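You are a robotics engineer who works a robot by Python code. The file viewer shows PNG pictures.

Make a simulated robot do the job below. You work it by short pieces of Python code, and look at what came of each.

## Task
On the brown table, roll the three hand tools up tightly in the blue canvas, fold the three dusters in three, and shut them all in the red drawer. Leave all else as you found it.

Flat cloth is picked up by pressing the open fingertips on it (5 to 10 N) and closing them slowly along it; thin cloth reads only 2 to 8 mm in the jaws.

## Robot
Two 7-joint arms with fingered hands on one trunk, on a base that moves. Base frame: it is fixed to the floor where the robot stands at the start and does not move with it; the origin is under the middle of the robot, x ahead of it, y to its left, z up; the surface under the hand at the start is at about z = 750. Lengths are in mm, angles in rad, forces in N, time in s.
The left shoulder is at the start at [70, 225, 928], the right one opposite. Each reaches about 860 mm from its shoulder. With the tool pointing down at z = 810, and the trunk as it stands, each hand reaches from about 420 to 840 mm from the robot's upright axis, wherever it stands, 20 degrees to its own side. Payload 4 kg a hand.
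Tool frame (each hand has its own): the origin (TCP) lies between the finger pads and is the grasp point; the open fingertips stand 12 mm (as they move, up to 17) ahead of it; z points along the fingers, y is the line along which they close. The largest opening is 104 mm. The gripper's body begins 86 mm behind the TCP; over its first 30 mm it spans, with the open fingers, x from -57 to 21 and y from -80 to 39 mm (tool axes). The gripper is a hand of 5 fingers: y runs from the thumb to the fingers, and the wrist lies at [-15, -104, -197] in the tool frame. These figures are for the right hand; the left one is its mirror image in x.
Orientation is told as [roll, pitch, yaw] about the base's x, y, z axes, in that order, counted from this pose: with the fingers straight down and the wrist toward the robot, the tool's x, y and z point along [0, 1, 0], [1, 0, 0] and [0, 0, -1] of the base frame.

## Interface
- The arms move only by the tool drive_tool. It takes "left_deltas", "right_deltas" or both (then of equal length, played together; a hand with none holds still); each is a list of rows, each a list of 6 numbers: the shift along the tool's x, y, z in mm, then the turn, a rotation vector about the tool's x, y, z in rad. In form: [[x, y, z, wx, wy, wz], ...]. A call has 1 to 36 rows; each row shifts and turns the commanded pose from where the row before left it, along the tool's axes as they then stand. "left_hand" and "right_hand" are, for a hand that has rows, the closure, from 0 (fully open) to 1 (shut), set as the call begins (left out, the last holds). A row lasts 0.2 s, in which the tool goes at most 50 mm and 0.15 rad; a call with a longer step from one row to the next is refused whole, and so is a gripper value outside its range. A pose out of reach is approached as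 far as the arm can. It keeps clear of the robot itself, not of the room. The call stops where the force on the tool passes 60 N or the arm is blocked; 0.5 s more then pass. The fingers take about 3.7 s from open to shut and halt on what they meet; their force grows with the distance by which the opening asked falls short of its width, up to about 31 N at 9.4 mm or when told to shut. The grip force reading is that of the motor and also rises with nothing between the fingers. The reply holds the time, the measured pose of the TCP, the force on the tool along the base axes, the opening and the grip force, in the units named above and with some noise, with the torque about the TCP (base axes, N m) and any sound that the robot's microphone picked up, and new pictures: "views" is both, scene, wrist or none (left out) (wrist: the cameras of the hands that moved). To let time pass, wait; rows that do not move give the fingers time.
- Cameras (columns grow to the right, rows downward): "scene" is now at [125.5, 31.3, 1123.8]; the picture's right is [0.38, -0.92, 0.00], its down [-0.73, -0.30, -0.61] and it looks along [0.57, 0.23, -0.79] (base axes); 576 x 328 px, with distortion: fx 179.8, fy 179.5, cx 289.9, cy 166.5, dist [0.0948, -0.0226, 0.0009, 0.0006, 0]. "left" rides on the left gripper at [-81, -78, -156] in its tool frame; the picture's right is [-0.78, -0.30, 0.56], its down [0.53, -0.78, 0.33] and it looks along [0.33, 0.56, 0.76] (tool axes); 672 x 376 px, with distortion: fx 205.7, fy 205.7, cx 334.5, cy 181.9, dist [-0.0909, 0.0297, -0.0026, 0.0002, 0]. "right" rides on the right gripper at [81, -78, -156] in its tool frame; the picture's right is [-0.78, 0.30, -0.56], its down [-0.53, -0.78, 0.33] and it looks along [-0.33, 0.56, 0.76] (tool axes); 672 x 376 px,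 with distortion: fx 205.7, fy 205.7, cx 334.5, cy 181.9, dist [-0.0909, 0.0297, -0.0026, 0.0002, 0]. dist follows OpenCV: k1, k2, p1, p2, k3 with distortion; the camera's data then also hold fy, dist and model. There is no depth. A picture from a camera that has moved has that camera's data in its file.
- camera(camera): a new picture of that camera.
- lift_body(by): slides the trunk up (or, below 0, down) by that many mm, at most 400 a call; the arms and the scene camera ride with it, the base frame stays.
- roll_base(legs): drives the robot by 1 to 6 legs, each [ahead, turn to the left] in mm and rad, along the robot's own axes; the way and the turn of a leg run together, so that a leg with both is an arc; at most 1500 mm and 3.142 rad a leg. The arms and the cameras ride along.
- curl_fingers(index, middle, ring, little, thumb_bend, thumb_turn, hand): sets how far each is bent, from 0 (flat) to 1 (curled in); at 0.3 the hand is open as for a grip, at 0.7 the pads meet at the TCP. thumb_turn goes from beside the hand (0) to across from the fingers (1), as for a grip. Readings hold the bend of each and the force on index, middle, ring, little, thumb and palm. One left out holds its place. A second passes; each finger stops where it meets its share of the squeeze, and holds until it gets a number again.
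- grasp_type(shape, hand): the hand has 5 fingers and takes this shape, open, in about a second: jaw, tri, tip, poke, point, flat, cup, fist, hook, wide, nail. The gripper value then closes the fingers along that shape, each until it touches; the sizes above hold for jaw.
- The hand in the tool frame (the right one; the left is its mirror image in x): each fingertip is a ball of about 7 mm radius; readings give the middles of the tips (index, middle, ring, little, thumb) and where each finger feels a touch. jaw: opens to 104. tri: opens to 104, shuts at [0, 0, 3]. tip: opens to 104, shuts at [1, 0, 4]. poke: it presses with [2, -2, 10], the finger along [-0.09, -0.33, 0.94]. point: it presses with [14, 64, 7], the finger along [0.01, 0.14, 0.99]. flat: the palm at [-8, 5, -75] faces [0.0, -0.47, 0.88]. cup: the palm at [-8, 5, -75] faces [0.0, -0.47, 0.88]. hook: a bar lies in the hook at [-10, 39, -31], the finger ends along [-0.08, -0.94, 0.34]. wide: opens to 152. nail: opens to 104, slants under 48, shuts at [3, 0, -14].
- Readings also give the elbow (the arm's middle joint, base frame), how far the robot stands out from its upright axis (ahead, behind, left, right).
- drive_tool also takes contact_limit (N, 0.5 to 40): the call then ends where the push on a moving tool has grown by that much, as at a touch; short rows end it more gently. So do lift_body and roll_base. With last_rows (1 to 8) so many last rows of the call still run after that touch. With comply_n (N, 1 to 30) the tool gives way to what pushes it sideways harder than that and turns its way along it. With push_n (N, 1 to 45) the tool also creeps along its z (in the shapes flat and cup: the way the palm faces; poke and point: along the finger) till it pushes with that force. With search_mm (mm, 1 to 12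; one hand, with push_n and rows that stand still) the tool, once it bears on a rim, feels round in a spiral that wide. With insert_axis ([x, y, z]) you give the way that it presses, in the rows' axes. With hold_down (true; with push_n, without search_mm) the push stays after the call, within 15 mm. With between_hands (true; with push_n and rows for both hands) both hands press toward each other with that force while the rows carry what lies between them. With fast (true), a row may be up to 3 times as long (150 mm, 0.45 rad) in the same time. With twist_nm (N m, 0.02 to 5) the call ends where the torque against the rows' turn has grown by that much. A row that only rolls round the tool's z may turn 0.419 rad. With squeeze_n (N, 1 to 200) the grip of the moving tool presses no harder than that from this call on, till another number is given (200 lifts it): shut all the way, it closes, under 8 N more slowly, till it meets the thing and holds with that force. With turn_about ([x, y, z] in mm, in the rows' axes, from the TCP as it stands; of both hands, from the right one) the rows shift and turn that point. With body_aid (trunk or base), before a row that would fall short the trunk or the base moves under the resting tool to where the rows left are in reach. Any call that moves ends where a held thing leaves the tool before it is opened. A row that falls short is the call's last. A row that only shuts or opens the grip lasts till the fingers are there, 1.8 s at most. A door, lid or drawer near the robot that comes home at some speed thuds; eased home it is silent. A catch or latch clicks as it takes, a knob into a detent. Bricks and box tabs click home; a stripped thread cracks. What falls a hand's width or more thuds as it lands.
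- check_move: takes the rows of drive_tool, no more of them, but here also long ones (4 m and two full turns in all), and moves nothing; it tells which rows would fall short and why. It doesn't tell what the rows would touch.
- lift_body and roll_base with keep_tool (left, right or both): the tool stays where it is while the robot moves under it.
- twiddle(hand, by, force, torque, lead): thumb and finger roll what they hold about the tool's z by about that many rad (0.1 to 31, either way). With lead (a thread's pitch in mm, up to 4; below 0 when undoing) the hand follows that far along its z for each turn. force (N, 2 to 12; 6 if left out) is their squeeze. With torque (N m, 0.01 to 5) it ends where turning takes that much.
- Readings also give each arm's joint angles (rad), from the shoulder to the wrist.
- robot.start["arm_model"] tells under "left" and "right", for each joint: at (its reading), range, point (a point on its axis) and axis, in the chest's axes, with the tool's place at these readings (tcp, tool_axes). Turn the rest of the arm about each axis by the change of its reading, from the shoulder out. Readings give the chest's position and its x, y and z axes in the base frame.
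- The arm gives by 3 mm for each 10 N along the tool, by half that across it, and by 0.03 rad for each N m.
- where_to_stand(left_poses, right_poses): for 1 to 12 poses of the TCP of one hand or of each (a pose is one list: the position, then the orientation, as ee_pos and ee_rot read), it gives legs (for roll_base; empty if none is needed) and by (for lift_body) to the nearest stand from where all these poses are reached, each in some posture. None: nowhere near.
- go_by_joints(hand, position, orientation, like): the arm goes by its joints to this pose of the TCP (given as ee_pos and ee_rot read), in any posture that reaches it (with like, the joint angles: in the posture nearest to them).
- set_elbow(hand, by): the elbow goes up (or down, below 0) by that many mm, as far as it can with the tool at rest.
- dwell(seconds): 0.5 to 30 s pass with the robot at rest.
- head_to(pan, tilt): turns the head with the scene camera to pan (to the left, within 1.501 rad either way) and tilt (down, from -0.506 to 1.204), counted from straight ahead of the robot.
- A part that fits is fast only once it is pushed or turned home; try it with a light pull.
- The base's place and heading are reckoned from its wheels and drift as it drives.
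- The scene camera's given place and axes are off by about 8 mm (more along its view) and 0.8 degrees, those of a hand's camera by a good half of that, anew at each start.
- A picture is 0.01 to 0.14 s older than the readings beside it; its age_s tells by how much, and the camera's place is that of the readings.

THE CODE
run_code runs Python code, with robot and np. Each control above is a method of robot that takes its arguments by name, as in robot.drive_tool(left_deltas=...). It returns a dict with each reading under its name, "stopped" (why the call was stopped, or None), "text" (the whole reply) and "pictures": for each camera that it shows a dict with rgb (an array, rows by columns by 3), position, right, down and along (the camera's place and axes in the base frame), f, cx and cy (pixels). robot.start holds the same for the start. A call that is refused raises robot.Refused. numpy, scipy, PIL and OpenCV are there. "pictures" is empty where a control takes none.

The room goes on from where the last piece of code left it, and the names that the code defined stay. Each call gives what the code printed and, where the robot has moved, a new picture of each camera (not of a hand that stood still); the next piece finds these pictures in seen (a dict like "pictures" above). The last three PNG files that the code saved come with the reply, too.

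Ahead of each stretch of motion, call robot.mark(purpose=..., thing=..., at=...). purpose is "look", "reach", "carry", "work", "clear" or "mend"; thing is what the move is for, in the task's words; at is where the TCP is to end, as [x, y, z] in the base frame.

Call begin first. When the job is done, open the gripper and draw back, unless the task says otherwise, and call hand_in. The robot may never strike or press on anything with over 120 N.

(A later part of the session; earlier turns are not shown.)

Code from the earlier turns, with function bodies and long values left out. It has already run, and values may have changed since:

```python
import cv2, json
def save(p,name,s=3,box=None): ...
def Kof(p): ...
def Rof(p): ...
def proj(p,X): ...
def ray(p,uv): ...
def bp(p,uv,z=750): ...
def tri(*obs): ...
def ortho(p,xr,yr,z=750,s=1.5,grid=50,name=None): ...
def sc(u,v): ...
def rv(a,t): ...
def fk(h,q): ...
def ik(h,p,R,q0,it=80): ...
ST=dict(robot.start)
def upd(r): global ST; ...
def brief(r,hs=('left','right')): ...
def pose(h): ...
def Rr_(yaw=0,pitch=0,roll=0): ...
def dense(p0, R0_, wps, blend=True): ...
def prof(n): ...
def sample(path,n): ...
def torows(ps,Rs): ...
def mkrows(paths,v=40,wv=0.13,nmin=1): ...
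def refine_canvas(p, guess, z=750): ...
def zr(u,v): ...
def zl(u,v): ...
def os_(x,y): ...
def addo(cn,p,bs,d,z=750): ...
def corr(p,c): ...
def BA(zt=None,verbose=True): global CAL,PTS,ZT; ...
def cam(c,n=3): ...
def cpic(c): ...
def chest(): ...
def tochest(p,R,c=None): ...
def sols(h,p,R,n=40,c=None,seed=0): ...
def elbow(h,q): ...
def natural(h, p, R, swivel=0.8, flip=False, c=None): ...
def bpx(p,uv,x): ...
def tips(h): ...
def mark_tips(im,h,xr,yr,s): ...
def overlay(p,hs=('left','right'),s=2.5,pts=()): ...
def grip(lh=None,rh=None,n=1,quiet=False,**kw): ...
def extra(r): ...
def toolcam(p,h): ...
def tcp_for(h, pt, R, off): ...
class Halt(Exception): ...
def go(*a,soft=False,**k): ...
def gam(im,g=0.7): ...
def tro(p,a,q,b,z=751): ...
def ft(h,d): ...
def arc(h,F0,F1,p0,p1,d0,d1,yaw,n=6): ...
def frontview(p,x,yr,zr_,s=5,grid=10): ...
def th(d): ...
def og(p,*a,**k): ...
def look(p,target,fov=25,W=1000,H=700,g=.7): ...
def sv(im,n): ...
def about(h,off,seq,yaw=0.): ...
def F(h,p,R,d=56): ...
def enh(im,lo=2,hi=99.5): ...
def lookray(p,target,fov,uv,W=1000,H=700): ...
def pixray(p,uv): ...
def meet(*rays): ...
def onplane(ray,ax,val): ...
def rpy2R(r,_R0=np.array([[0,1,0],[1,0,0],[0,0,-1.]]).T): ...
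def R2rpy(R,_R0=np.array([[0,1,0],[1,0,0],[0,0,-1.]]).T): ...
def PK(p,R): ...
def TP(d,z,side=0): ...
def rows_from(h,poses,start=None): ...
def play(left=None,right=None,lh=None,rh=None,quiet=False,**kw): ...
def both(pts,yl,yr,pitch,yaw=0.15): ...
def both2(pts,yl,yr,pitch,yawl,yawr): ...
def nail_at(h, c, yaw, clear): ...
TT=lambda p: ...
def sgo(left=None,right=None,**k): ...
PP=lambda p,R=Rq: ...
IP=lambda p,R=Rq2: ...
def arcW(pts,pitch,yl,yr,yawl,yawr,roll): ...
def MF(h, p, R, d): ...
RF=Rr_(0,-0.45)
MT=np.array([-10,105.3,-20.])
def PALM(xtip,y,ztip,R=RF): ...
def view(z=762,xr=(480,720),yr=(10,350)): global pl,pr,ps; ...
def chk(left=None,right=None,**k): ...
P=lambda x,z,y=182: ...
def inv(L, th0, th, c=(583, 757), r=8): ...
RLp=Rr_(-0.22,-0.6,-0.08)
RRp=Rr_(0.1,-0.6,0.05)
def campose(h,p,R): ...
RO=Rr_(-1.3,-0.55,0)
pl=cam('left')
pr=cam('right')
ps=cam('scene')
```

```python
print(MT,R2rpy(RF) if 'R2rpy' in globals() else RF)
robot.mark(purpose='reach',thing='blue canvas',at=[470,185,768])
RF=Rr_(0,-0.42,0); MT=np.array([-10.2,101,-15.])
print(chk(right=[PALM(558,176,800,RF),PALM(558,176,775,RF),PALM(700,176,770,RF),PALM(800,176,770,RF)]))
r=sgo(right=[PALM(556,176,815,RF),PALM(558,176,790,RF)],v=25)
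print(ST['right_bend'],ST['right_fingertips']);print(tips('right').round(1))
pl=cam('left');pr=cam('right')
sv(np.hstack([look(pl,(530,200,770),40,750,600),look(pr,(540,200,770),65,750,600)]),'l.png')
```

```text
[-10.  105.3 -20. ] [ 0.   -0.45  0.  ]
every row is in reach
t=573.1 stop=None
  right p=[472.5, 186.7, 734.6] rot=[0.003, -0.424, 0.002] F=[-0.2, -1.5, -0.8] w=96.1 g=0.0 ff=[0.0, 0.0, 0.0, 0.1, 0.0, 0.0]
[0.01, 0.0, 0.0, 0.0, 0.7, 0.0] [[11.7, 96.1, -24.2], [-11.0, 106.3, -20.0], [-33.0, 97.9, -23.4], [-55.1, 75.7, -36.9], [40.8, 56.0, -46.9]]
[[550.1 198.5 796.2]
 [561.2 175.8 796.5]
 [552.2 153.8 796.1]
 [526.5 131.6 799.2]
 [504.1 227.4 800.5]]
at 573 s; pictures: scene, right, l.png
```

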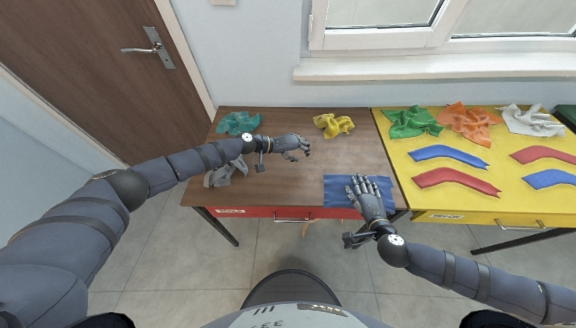

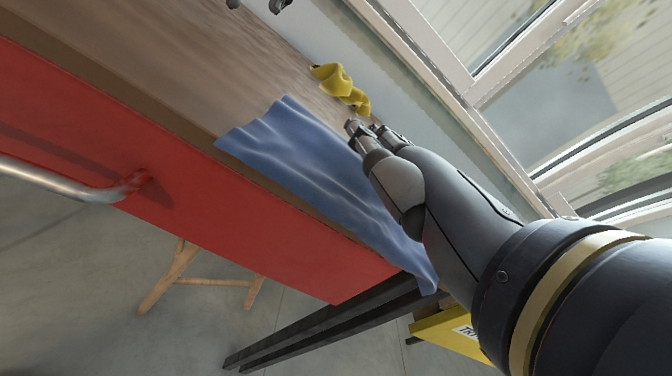

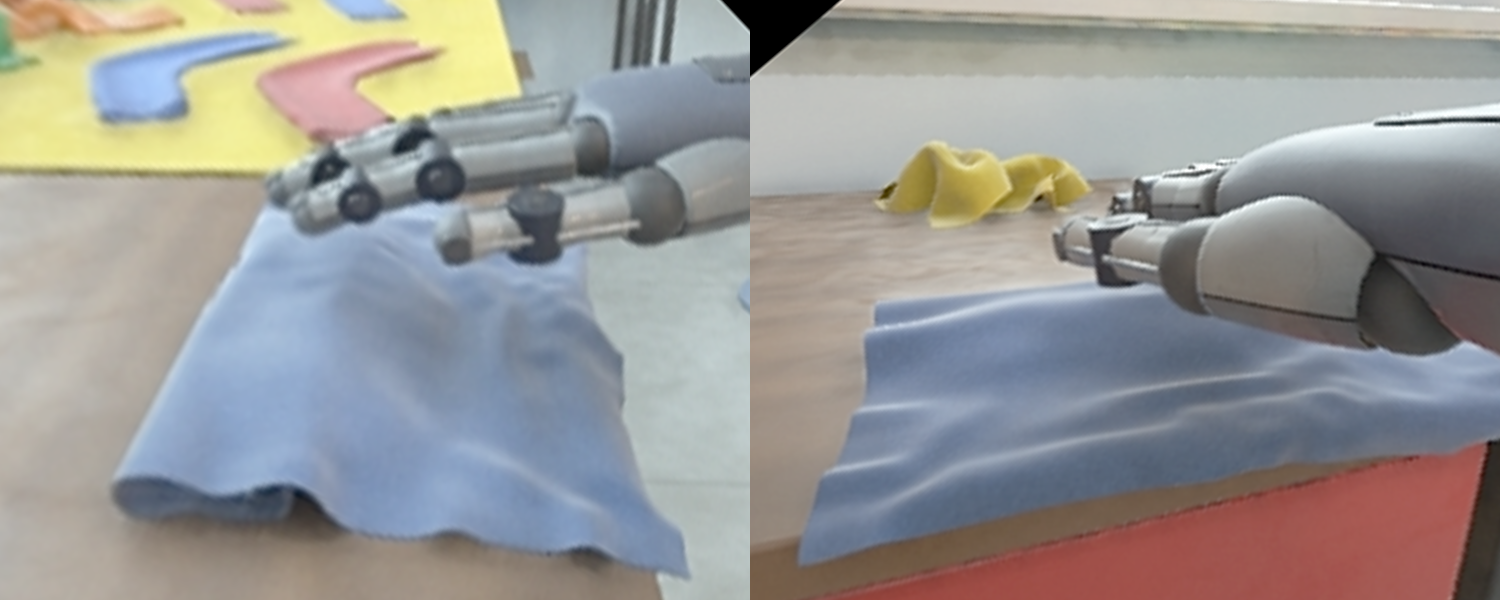

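```python
TT=np.array([40.8,56,-46.9])
RF=Rr_(0,-0.42,-0.04)
print((RF@(np.array(ST['right_fingertips'])-TT).T).T.round(1))
TH=lambda x,z,y=180:(tcp_for('right',(x,y,z),RF,TT),RF)
print(chk(right=[TH(552,790),TH(552,775),TH(700,775),TH(820,775)]))
robot.mark(purpose='reach',thing='blue canvas',at=[round(float(v)) for v in TH(552,777)[0]])
r=sgo(right=[TH(545,800),TH(552,785)],v=20)
r=go(right=[TH(552,772)],v=2.5,contact_limit=5)
print(tips('right').round(1))
pl=cam('left');pr=cam('right')
sv(np.hstack([look(pl,(550,200,770),40,750,600),look(pr,(550,200,765),65,750,600)]),'l.png')
```

```text
[[ 45.4 -30.   -3.3]
 [ 56.  -52.8  -2.1]
 [ 46.6 -74.7  -1.7]
 [ 20.5 -96.2   2.4]
 [  0.    0.    0. ]]
every row is in reach
t=574.8 stop=None
  right p=[519.0, 137.0, 721.2] rot=[-0.04, -0.416, 0.003] F=[-0.9, -2.1, 0.4] w=96.1 g=0.1 ff=[0.1, 0.1, 0.1, 0.0, 0.1, 0.0]
t=576.4 stop=None
  right p=[519.2, 137.2, 708.4] rot=[-0.04, -0.417, -0.007] F=[-2.4, -1.2, 0.7] w=96.1 g=0.1 ff=[0.1, 0.0, 0.0, 0.0, 0.0, 0.0]
[[597.5 149.3 769. ]
 [608.  126.4 770.1]
 [598.5 104.6 770.6]
 [572.2  83.2 774.8]
 [552.5 178.4 772.8]]
at 576 s; pictures: scene, right, l.png
```

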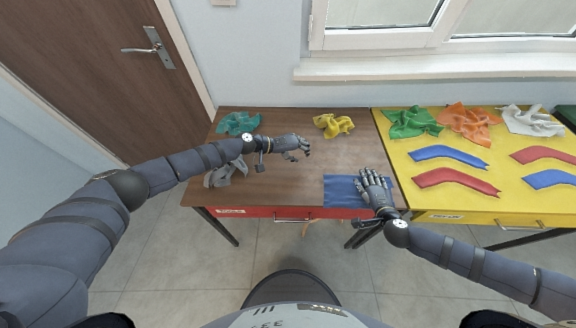

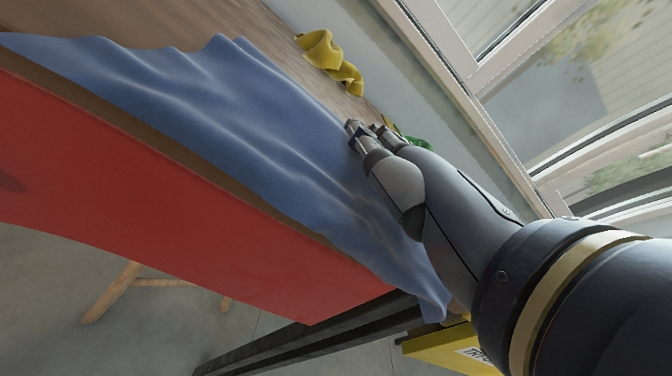

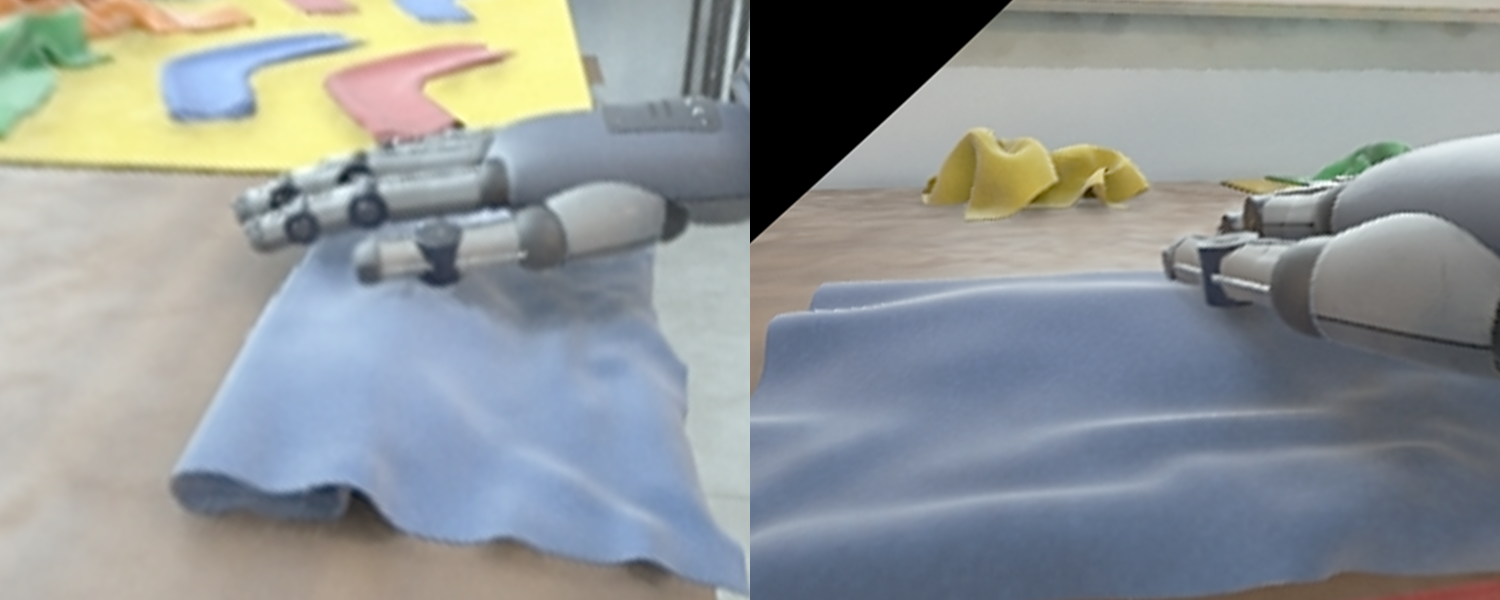

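```python
RF=Rr_(0,-0.41,-0.15)
print((RF@(np.array(ST['right_fingertips'])-TT).T).T.round(1))
r=sgo(right=[TH(557,774.5)],v=5)
r=go(right=[TH(557,764)],v=2,contact_limit=5)
print(tips('right').round(1),ST['right_fingertips'][4],ST.get('right_touch'))
pl=cam('left');pr=cam('right')
sv(np.hstack([look(pl,(560,200,770),36,750,600),look(pr,(550,200,765),65,750,600)]),'l.png')
```

```text
[[ 44.  -32.2  -0.6]
 [ 53.6 -55.2   2.8]
 [ 43.3 -76.5   5.5]
 [ 16.3 -96.3  11.9]
 [  0.1  -1.2   0.5]]
t=577.3 stop=None
  right p=[521.5, 132.7, 714.4] rot=[-0.155, -0.41, 0.002] F=[-0.6, -3.2, 1.1] w=96.1 g=0.1 ff=[0.1, 0.1, 0.0, 0.1, 0.0, 0.1]
t=579.2 stop=stopped in row 7 (right hand): the force on the tool changed by as much as was asked; the commanded pose now lies on the row's line, as far along as the tool got
  right p=[522.4, 133.5, 710.8] rot=[-0.138, -0.421, -0.003] F=[1.1, -1.3, 2.9] w=96.1 g=0.1 ff=[0.0, 0.0, 0.0, 0.1, 0.0, 0.0]
[[601.  148.2 770.5]
 [610.7 125.1 773.7]
 [600.3 103.8 776.1]
 [573.3  83.8 782. ]
 [558.2 180.2 771.5]] [40.7, 57.4, -46.9] [None, None, None, None, [2.1, -11.2, 11.4]]
at 579 s; pictures: scene, right, l.png
```

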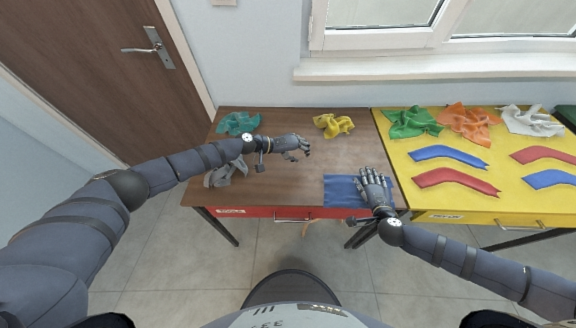

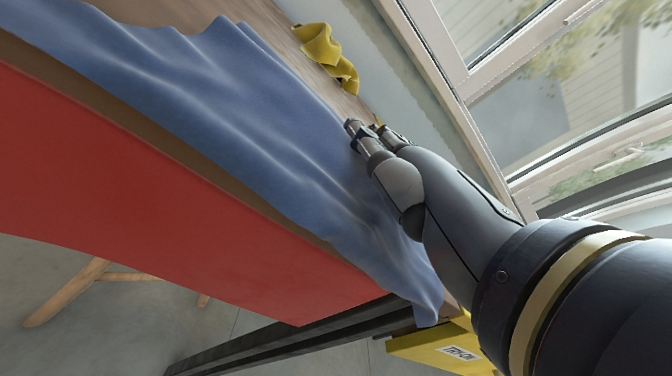

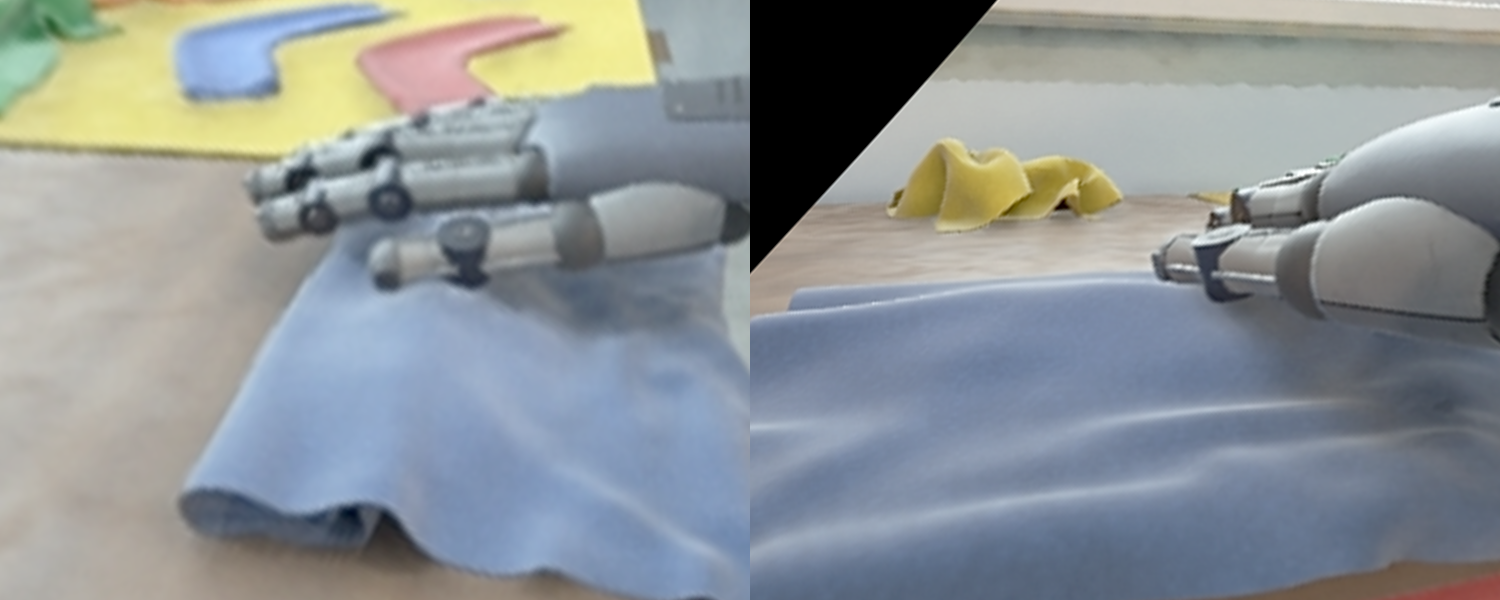

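```python
def rollf(d,step=8,push=4,dy=0,dz=0):
    p,R=pose('right');n=int(round(abs(d)/step))
    row=list(R.T@np.array([d/n,dy/n,dz/n]))+[0,0,0]
    r=upd(robot.drive_tool(right_deltas=[row]*n,**({'push_n':push} if push else {})));brief(r,['right']);extra(r)
    print(tips('right').round(1)[[0,4]]);return r
def rview(x):
    global pl,pr,ps
    pl=cam('left');pr=cam('right');ps=cam('scene')
    sv(np.hstack([look(pl,(x,215,765),42,750,600),look(pr,(x,210,765),70,750,600)]),'l.png')
    sv(og(ps,(440,800),(0,350),762,2.5,20),'o.png')
robot.mark(purpose='work',thing='blue canvas',at=[572,133,711])
r=rollf(48)
rview(575)
```

```text
t=581.0 stop=None
  right p=[569.5, 133.2, 709.2] rot=[-0.14, -0.419, -0.002] F=[-1.5, -3.3, 1.4] w=96.1 g=0.1 ff=[0.0, 0.1, 0.1, 0.2, 0.0, 0.0]
[[648.2 148.  768.7]
 [604.  181.2 769.8]]
at 581 s; pictures: scene, right, l.png, o.png
```

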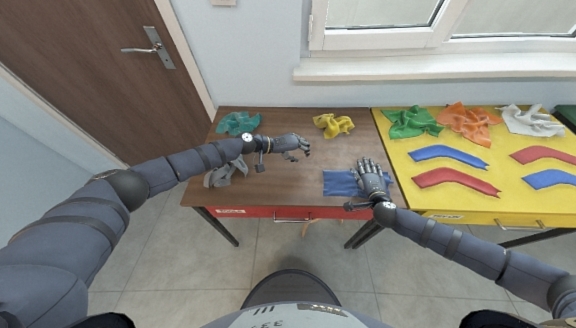

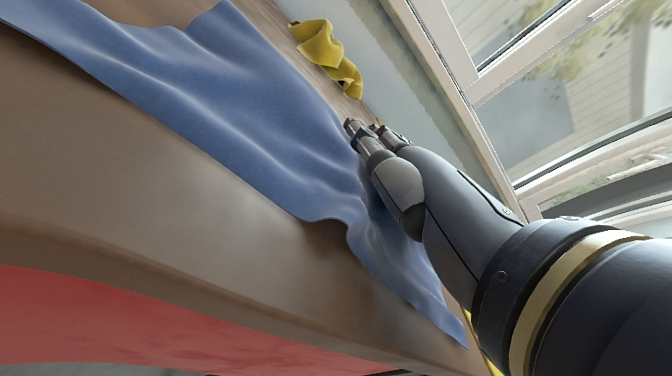

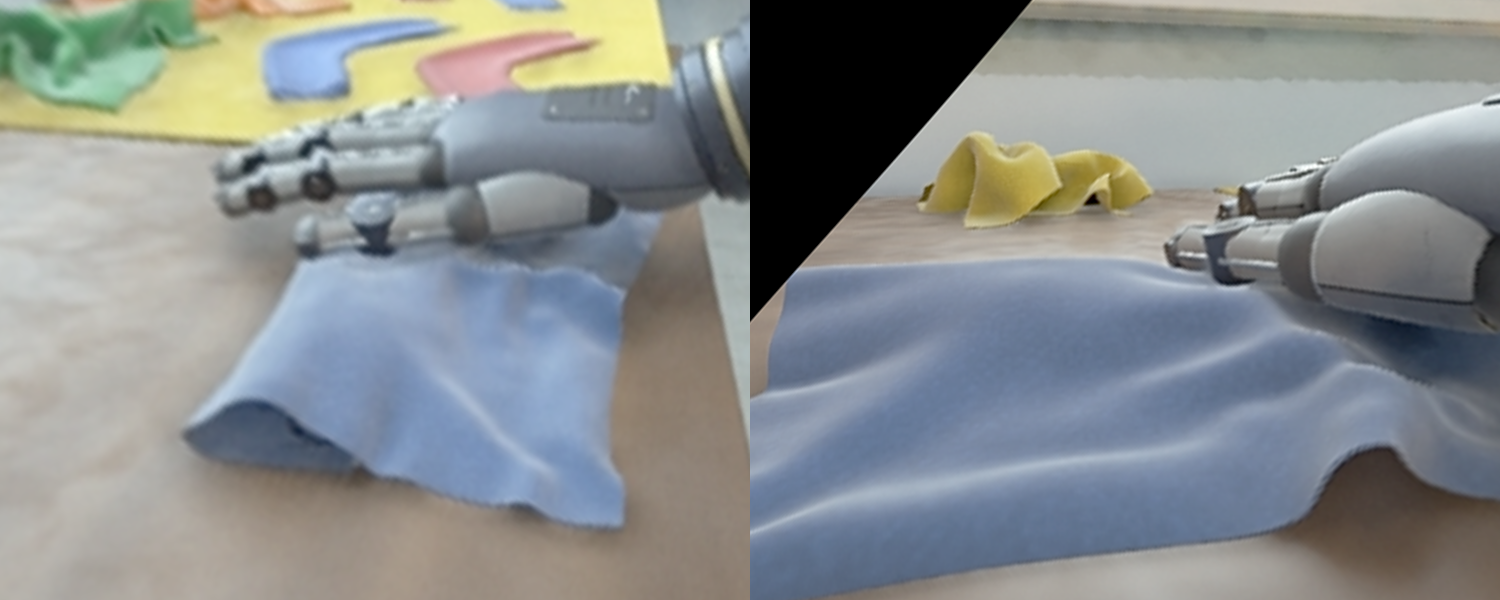

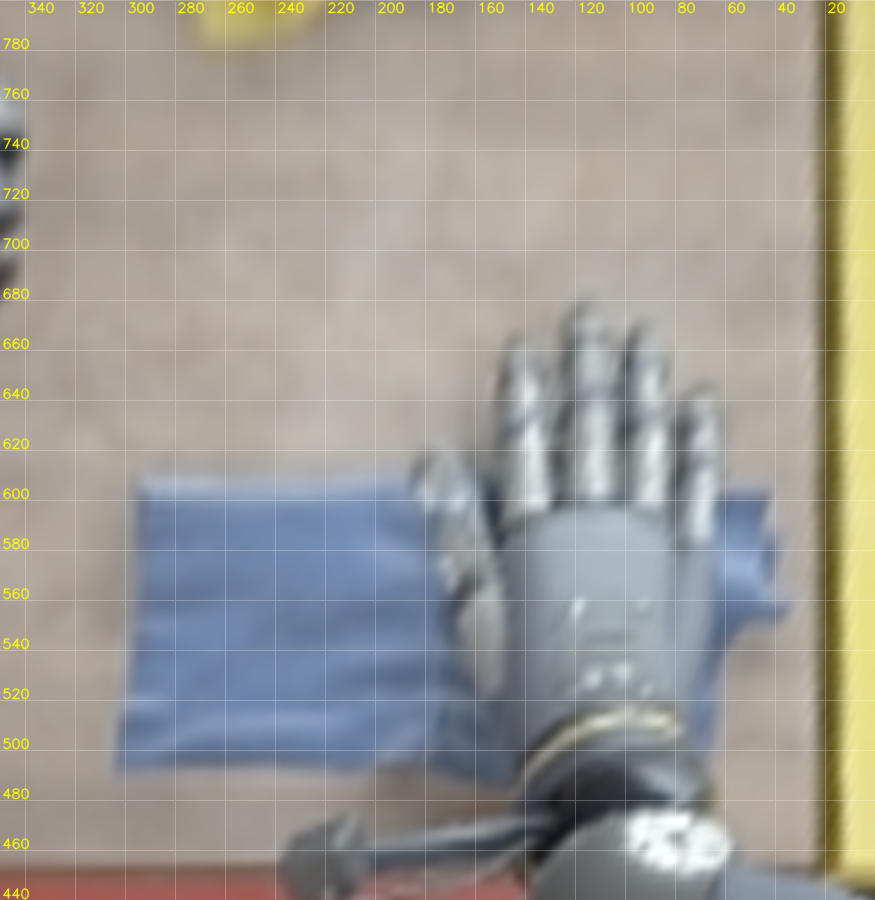

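```python
def side(p,y,xr,zr,s=8,g=.55):
    xs=np.arange(xr[1],xr[0],-1/s);zs=np.arange(zr[1],zr[0],-1/s)
    Xg,Zg=np.meshgrid(xs,zs)
    uv=np.nan_to_num(proj(p,np.stack([Xg,np.full_like(Xg,y),Zg],-1)),nan=-10).astype(np.float32)
    im=np.ascontiguousarray(cv2.remap(gam(p['rgb'],g),uv[...,0],uv[...,1],cv2.INTER_CUBIC))
    for x in range(int(np.ceil(xr[0]/10)*10),xr[1]+1,10):
        c=int((xr[1]-x)*s);cv2.line(im,(c,0),(c,8),(255,255,0),1);cv2.putText(im,str(x),(c-12,22),0,.4,(255,255,0),1,cv2.LINE_AA)
    for z in range(int(np.ceil(zr[0]/10)*10),zr[1]+1,10):
        c=int((zr[1]-z)*s);cv2.line(im,(0,c),(10,c),(255,255,0),1);cv2.putText(im,str(z),(12,c+4),0,.4,(255,255,0),1,cv2.LINE_AA)
    return im
pl=cam('left',8)
sv(side(pl,296,(490,640),(735,800)),'l.png')
```

```text
at 581 s; pictures: l.png
```

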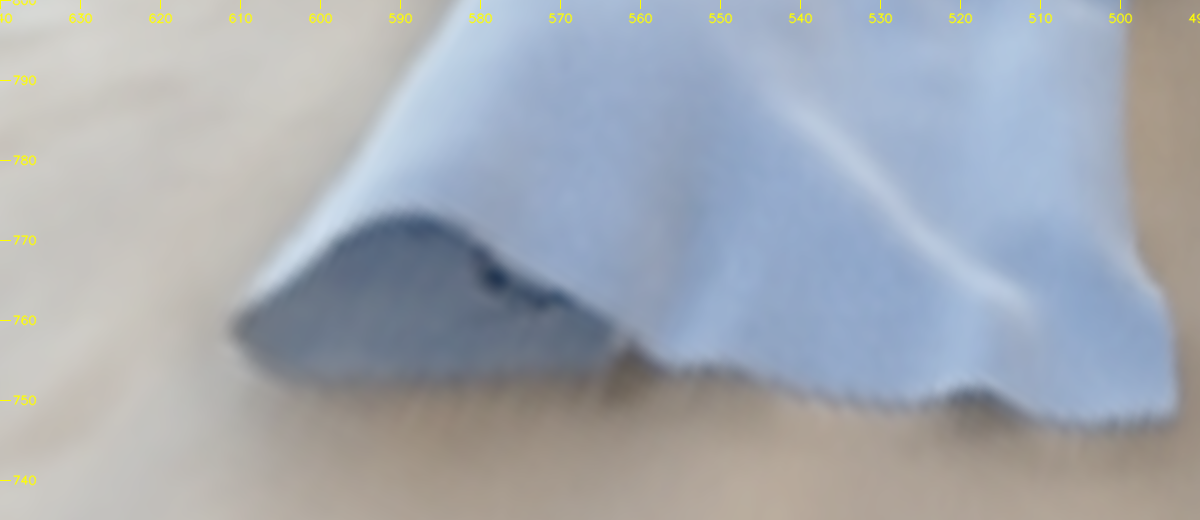

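```python
robot.mark(purpose='work',thing='blue canvas',at=[626,133,710])
r=rollf(56)
rview(600)
sv(side(cam('left',8),296,(530,680),(735,800)),'e.png')
```

```text
t=582.9 stop=None
  right p=[624.6, 133.2, 706.1] rot=[-0.141, -0.414, -0.002] F=[-1.5, -3.0, 3.6] w=96.1 g=0.0 ff=[0.0, 0.0, 0.0, 0.1, 0.0, 0.0]
[[703.6 148.  765.2]
 [660.9 175.7 767.6]]
at 583 s; pictures: scene, right, l.png, o.png, e.png
```

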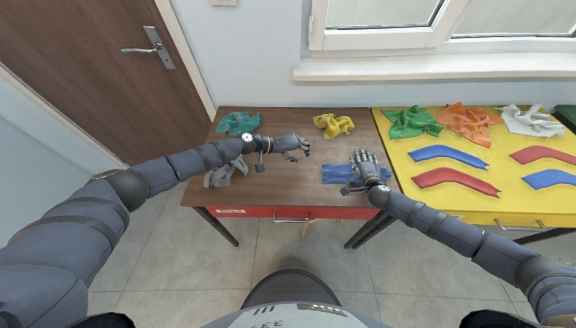

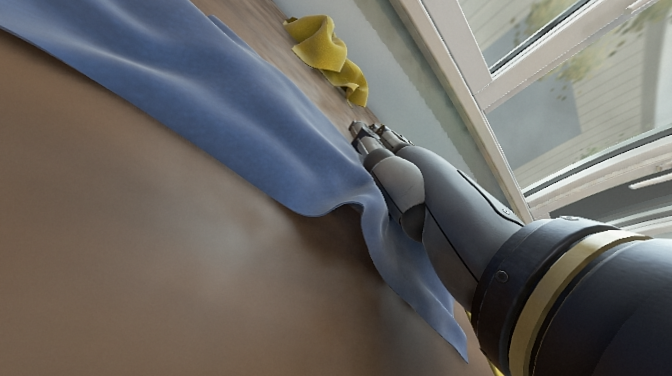

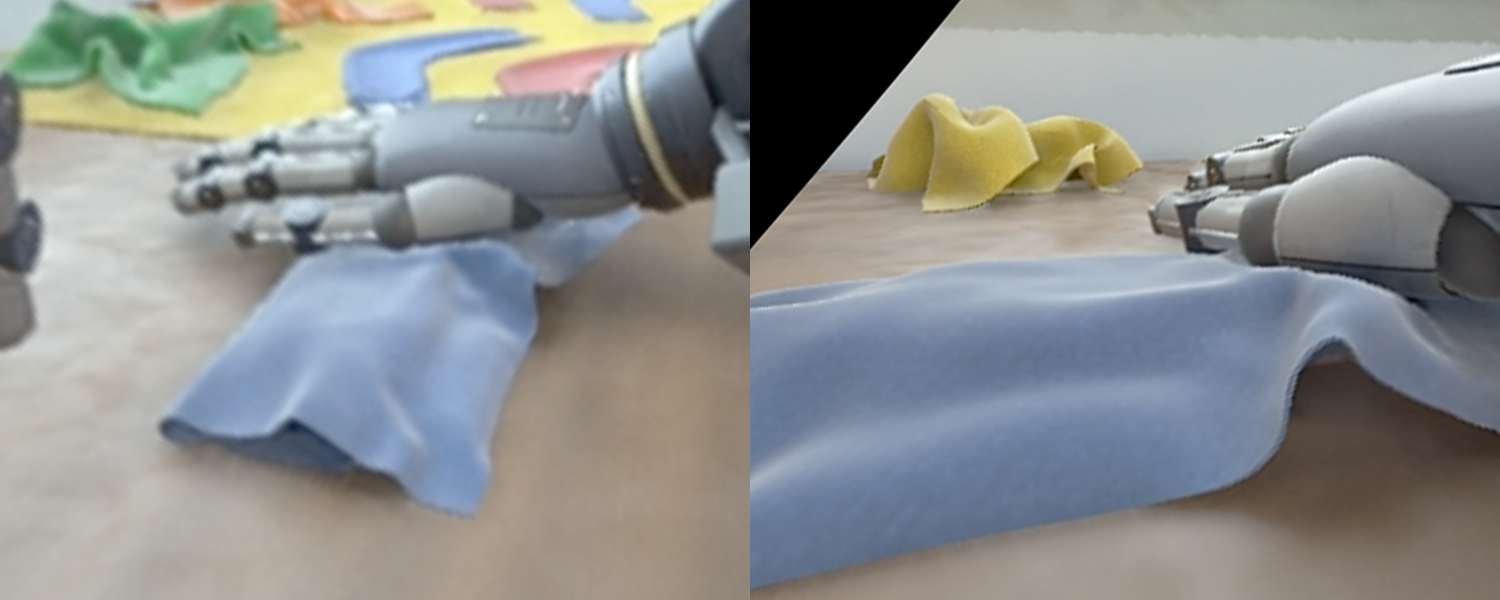

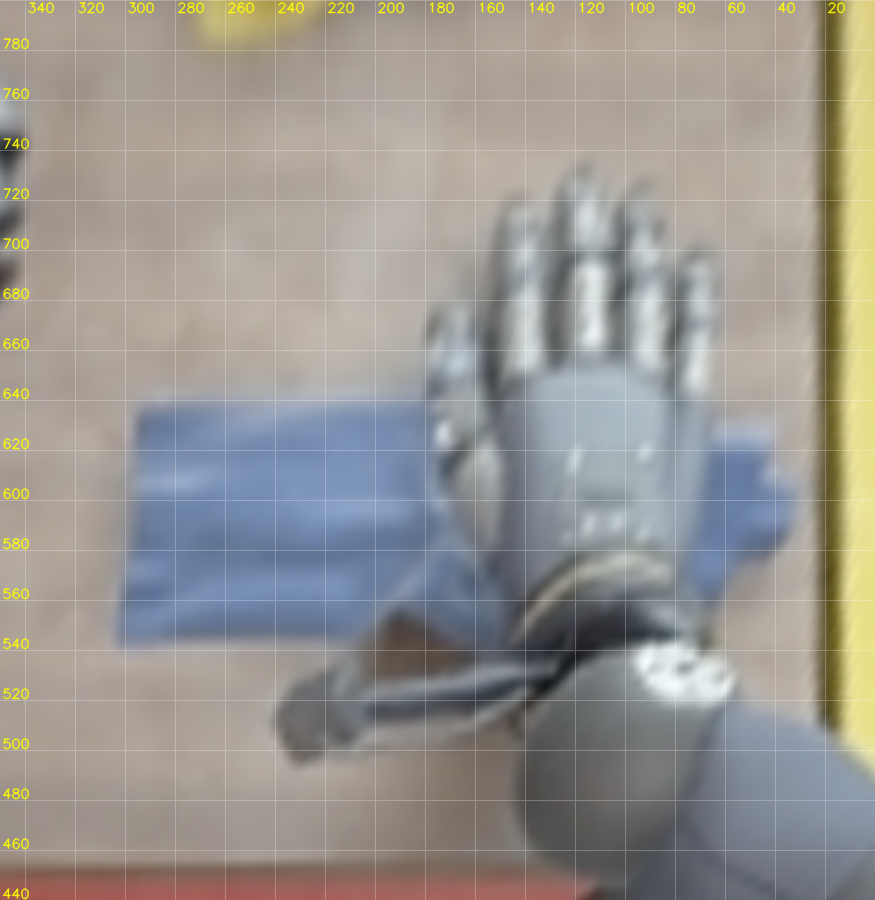

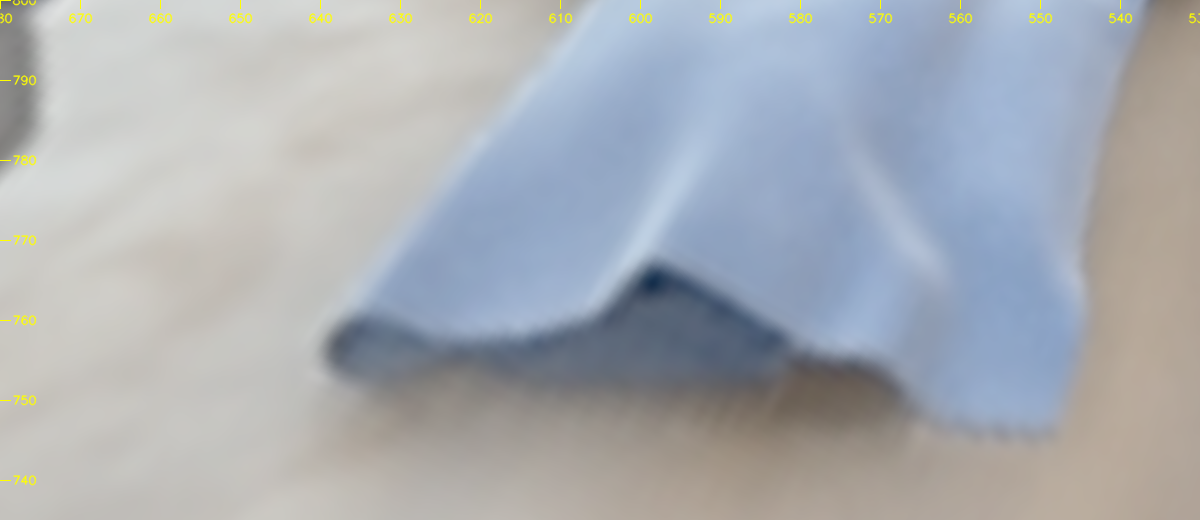

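```python
robot.mark(purpose='reach',thing='blue canvas',at=[545,133,745])
r=sgo(right=[TH(658,790),TH(630,812),TH(575,808)],v=25)
rview(600)
sv(side(cam('left',8),296,(530,680),(735,800)),'e.png')
sv(np.hstack([og(ps,(500,700),(10,340),760,2.3,20),og(pl,(500,700),(10,340),760,2.3,20)]),'o.png')
```

```text
t=584.7 stop=None
  right p=[540.5, 132.3, 747.0] rot=[-0.157, -0.41, 0.005] F=[-1.0, -0.5, 0.5] w=96.1 g=0.2 ff=[0.0, 0.0, 0.0, 0.0, 0.1, 0.1]
at 585 s; pictures: scene, right, l.png, e.png, o.png
```

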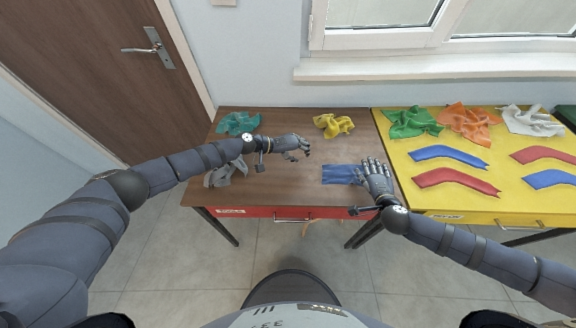

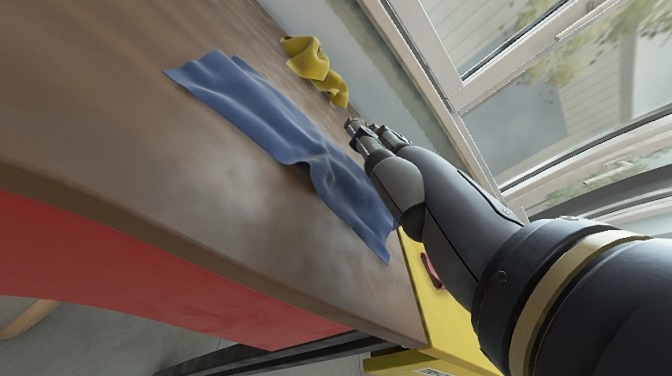

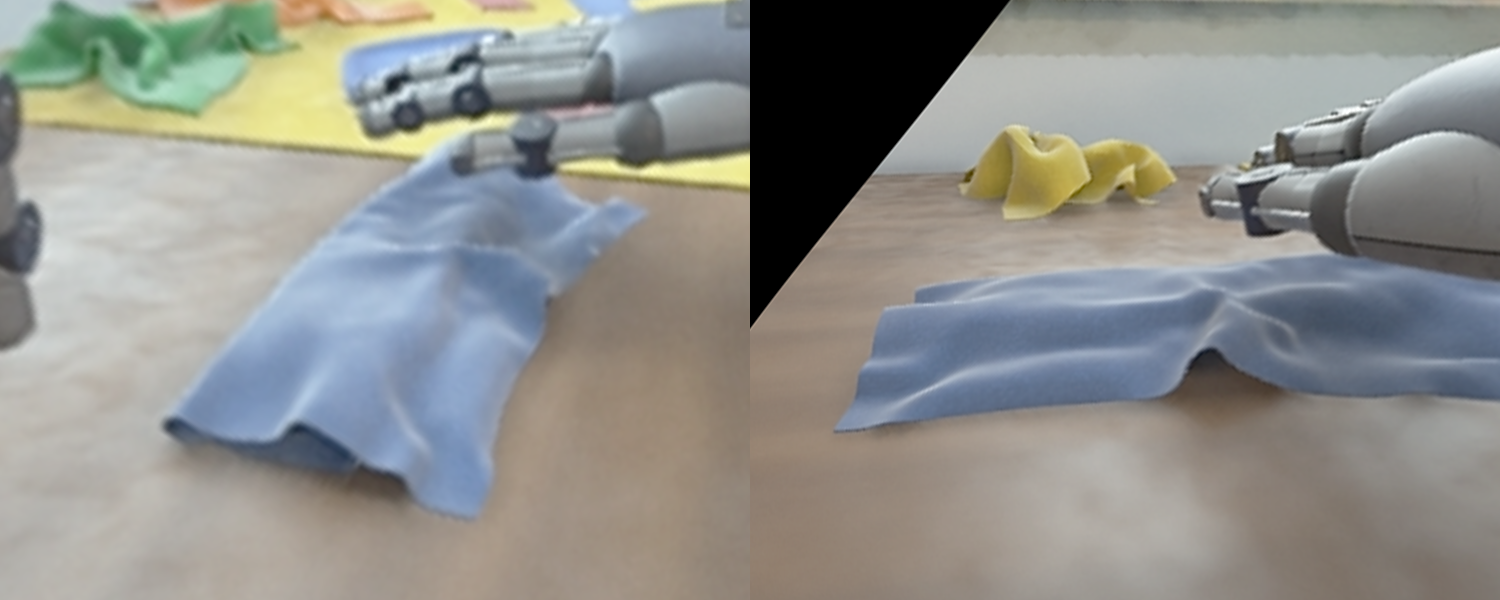

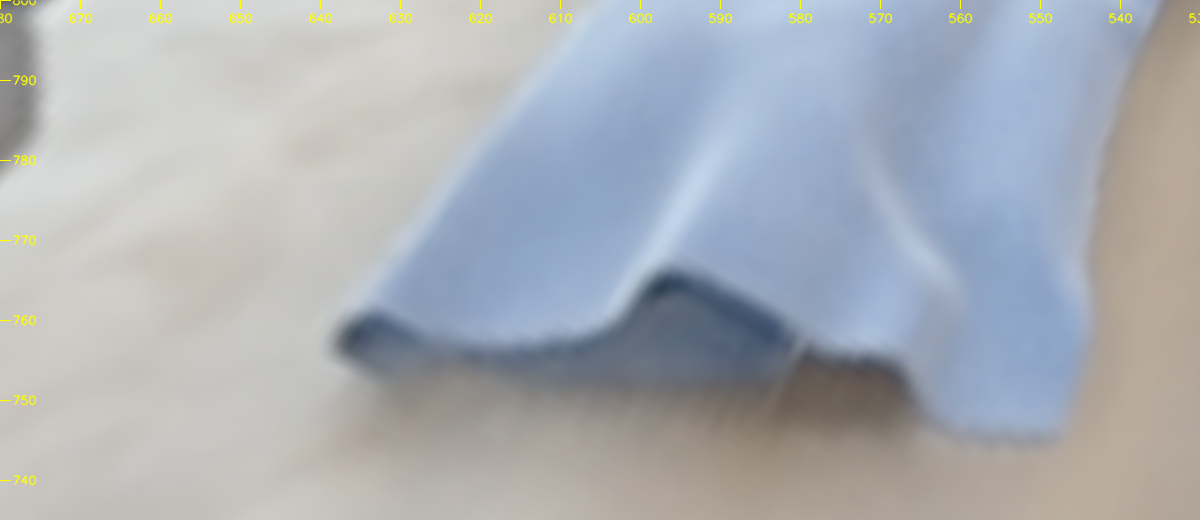

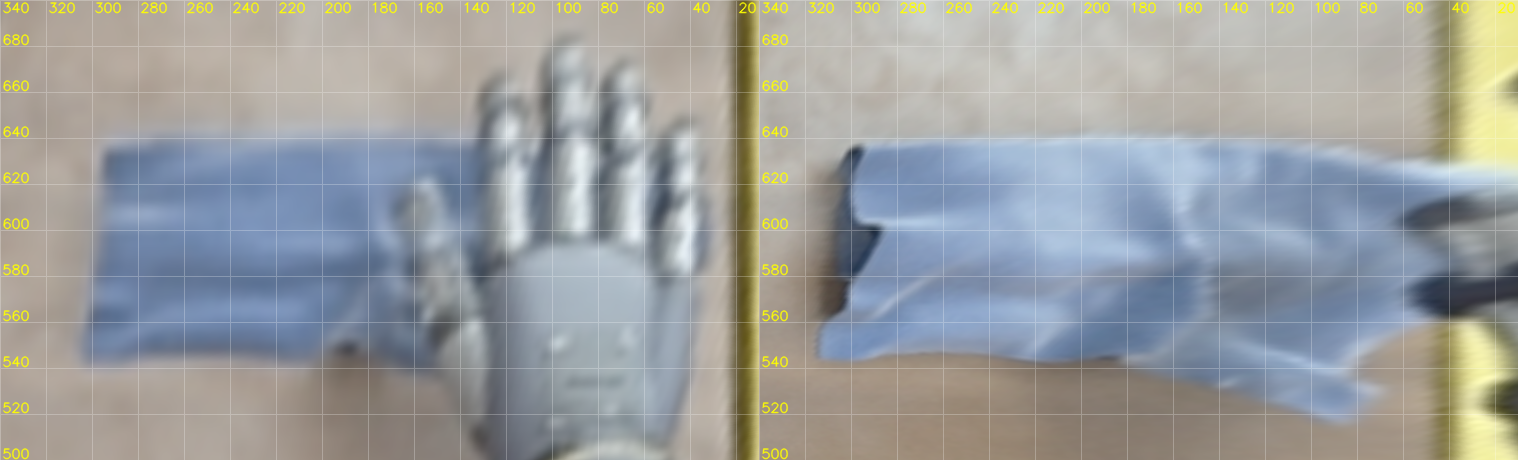

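```python
def P6(p,R): return [float(v) for v in p]+[float(v) for v in R2rpy(R)]
Lp=[P6((552,288,761),Rr_(-0.15,0,-0.05)),P6((770,285,760),Rr_(-0.15,0,-0.05)),P6((600,286,950),Rr_(-0.15,-0.1,-0.05)),P6((410,286,768),Rr_(-0.2,-0.6,-0.05))]
Rp=[P6((540,85,761),Rr_(0.1,0,0.05)),P6((770,72,760),Rr_(0.1,0,0.05)),P6((600,72,950),Rr_(0.1,-0.1,0.05)),P6((410,72,768),Rr_(0.1,-0.6,0.05))]
print(robot.where_to_stand(left_poses=Lp,right_poses=Rp)['text'][:500])
print({k:ST[k] for k in ST if 'chest' in k or 'base' in k or 'trunk' in k or 'lift' in k})
```

```text
legs: [[0.0, -0.464], [167.7, 0.0], [0.0, 0.202]]
by: 0.0
{'trunk travel left (down, up)': [-674.0, 266.0], 'chest position': [56.8, 413.5, 1178.9], 'chest axes': [[0.9998, 0.0209, -0.0001], [-0.0209, 0.9998, 0.0001], [0.0001, -0.0001, 1.0]]}
at 585 s; pictures: scene
```

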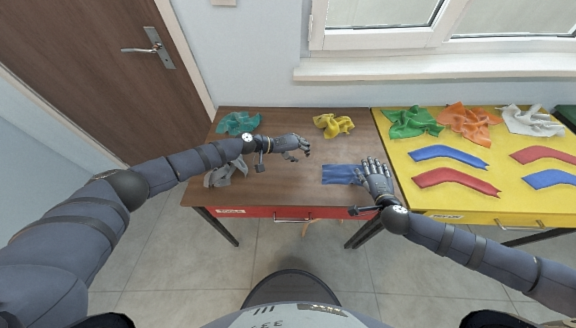

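```python
robot.mark(purpose='mend',thing='blue canvas',at=[545,185,800])
r=upd(robot.lift_body(by=-80,keep_tool='both'));brief(r)
RL=Rr_(-0.15,0,-0.05);RR=Rr_(0.1,0,0.05)
print(chk(left=[((560,300,820),RL),((552,288,761),RL),((770,285,760),RL),((600,286,950),RL),((410,286,768),Rr_(-0.2,-0.6,-0.05))]))
print(chk(right=[((540,85,820),RR),((540,85,761),RR),((770,72,760),RR),((600,72,950),RR),((410,72,768),Rr_(0.1,-0.6,0.05))]))
```

```text
t=586.5 stop=None
  left p=[630.3, 385.4, 815.8] rot=[0.0, -0.548, -1.297] F=[0.3, 0.1, -0.2] w=31.3 g=0.1 ff=[0.0, 0.0, 0.0, 0.1, 0.0, 0.0]
  right p=[540.7, 131.4, 748.0] rot=[-0.157, -0.41, 0.005] F=[-1.3, -2.1, 0.0] w=96.1 g=0.0 ff=[0.0, 0.0, 0.0, 0.0, 0.0, 0.0]
left hand would fall short: row 20, 21 (row 20: the arm would meet the robot's body; short by 13.0 mm and 0.0 rad; another posture of the arm reaches the last pose; with body_aid the robot looks for a place from which the rows are in reach)
every row is in reach
at 586 s; pictures: scene
```

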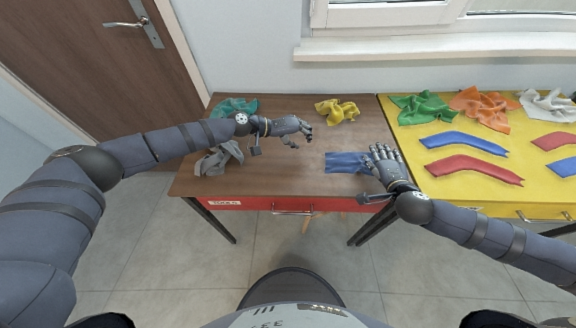

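```python
robot.mark(purpose='mend',thing='blue canvas',at=[545,190,800])
r=sgo(left=[((590,340,830),Rr_(-0.7,-0.25,0)),((555,292,800),RL)],right=[((540,110,800),Rr_(0.05,-0.2,0)),((542,88,820),RR)],v=35,lh=0.76)
r=upd(robot.grasp_type(shape='jaw',hand='right'))
r=sgo(right=[((542,88,800),RR)],v=10,nmin=12,rh=0.76)
pl=cam('left');pr=cam('right')
xr,yr=(490,670),(20,340)
a=og(pl,xr,yr,753,4,10);b=og(pr,xr,yr,753,4,10)
for im in(a,b): mark_tips(im,'left',xr,yr,4);mark_tips(im,'right',xr,yr,4)
sv(a,'a.png');sv(b,'b.png')
```

```text
t=589.3 stop=None
  left p=[554.1, 291.6, 799.5] rot=[-0.051, 0.003, -0.15] F=[0.6, 0.4, -0.9] w=23.2 g=0.1 ff=[0.0, 0.0, 0.1, 0.0, 0.0, 0.1]
  right p=[541.6, 88.7, 819.0] rot=[0.051, -0.002, 0.096] F=[0.0, -1.2, -0.9] w=96.1 g=0.1 ff=[0.1, 0.1, 0.1, 0.0, 0.0, 0.0]
t=594.2 stop=None
  right p=[541.8, 88.0, 799.7] rot=[0.052, 0.003, 0.103] F=[0.6, -1.7, 0.1] w=24.8 g=0.0 ff=[0.0, 0.0, 0.1, 0.0, 0.0, 0.0]
at 594 s; pictures: scene, right, left, a.png, b.png
```

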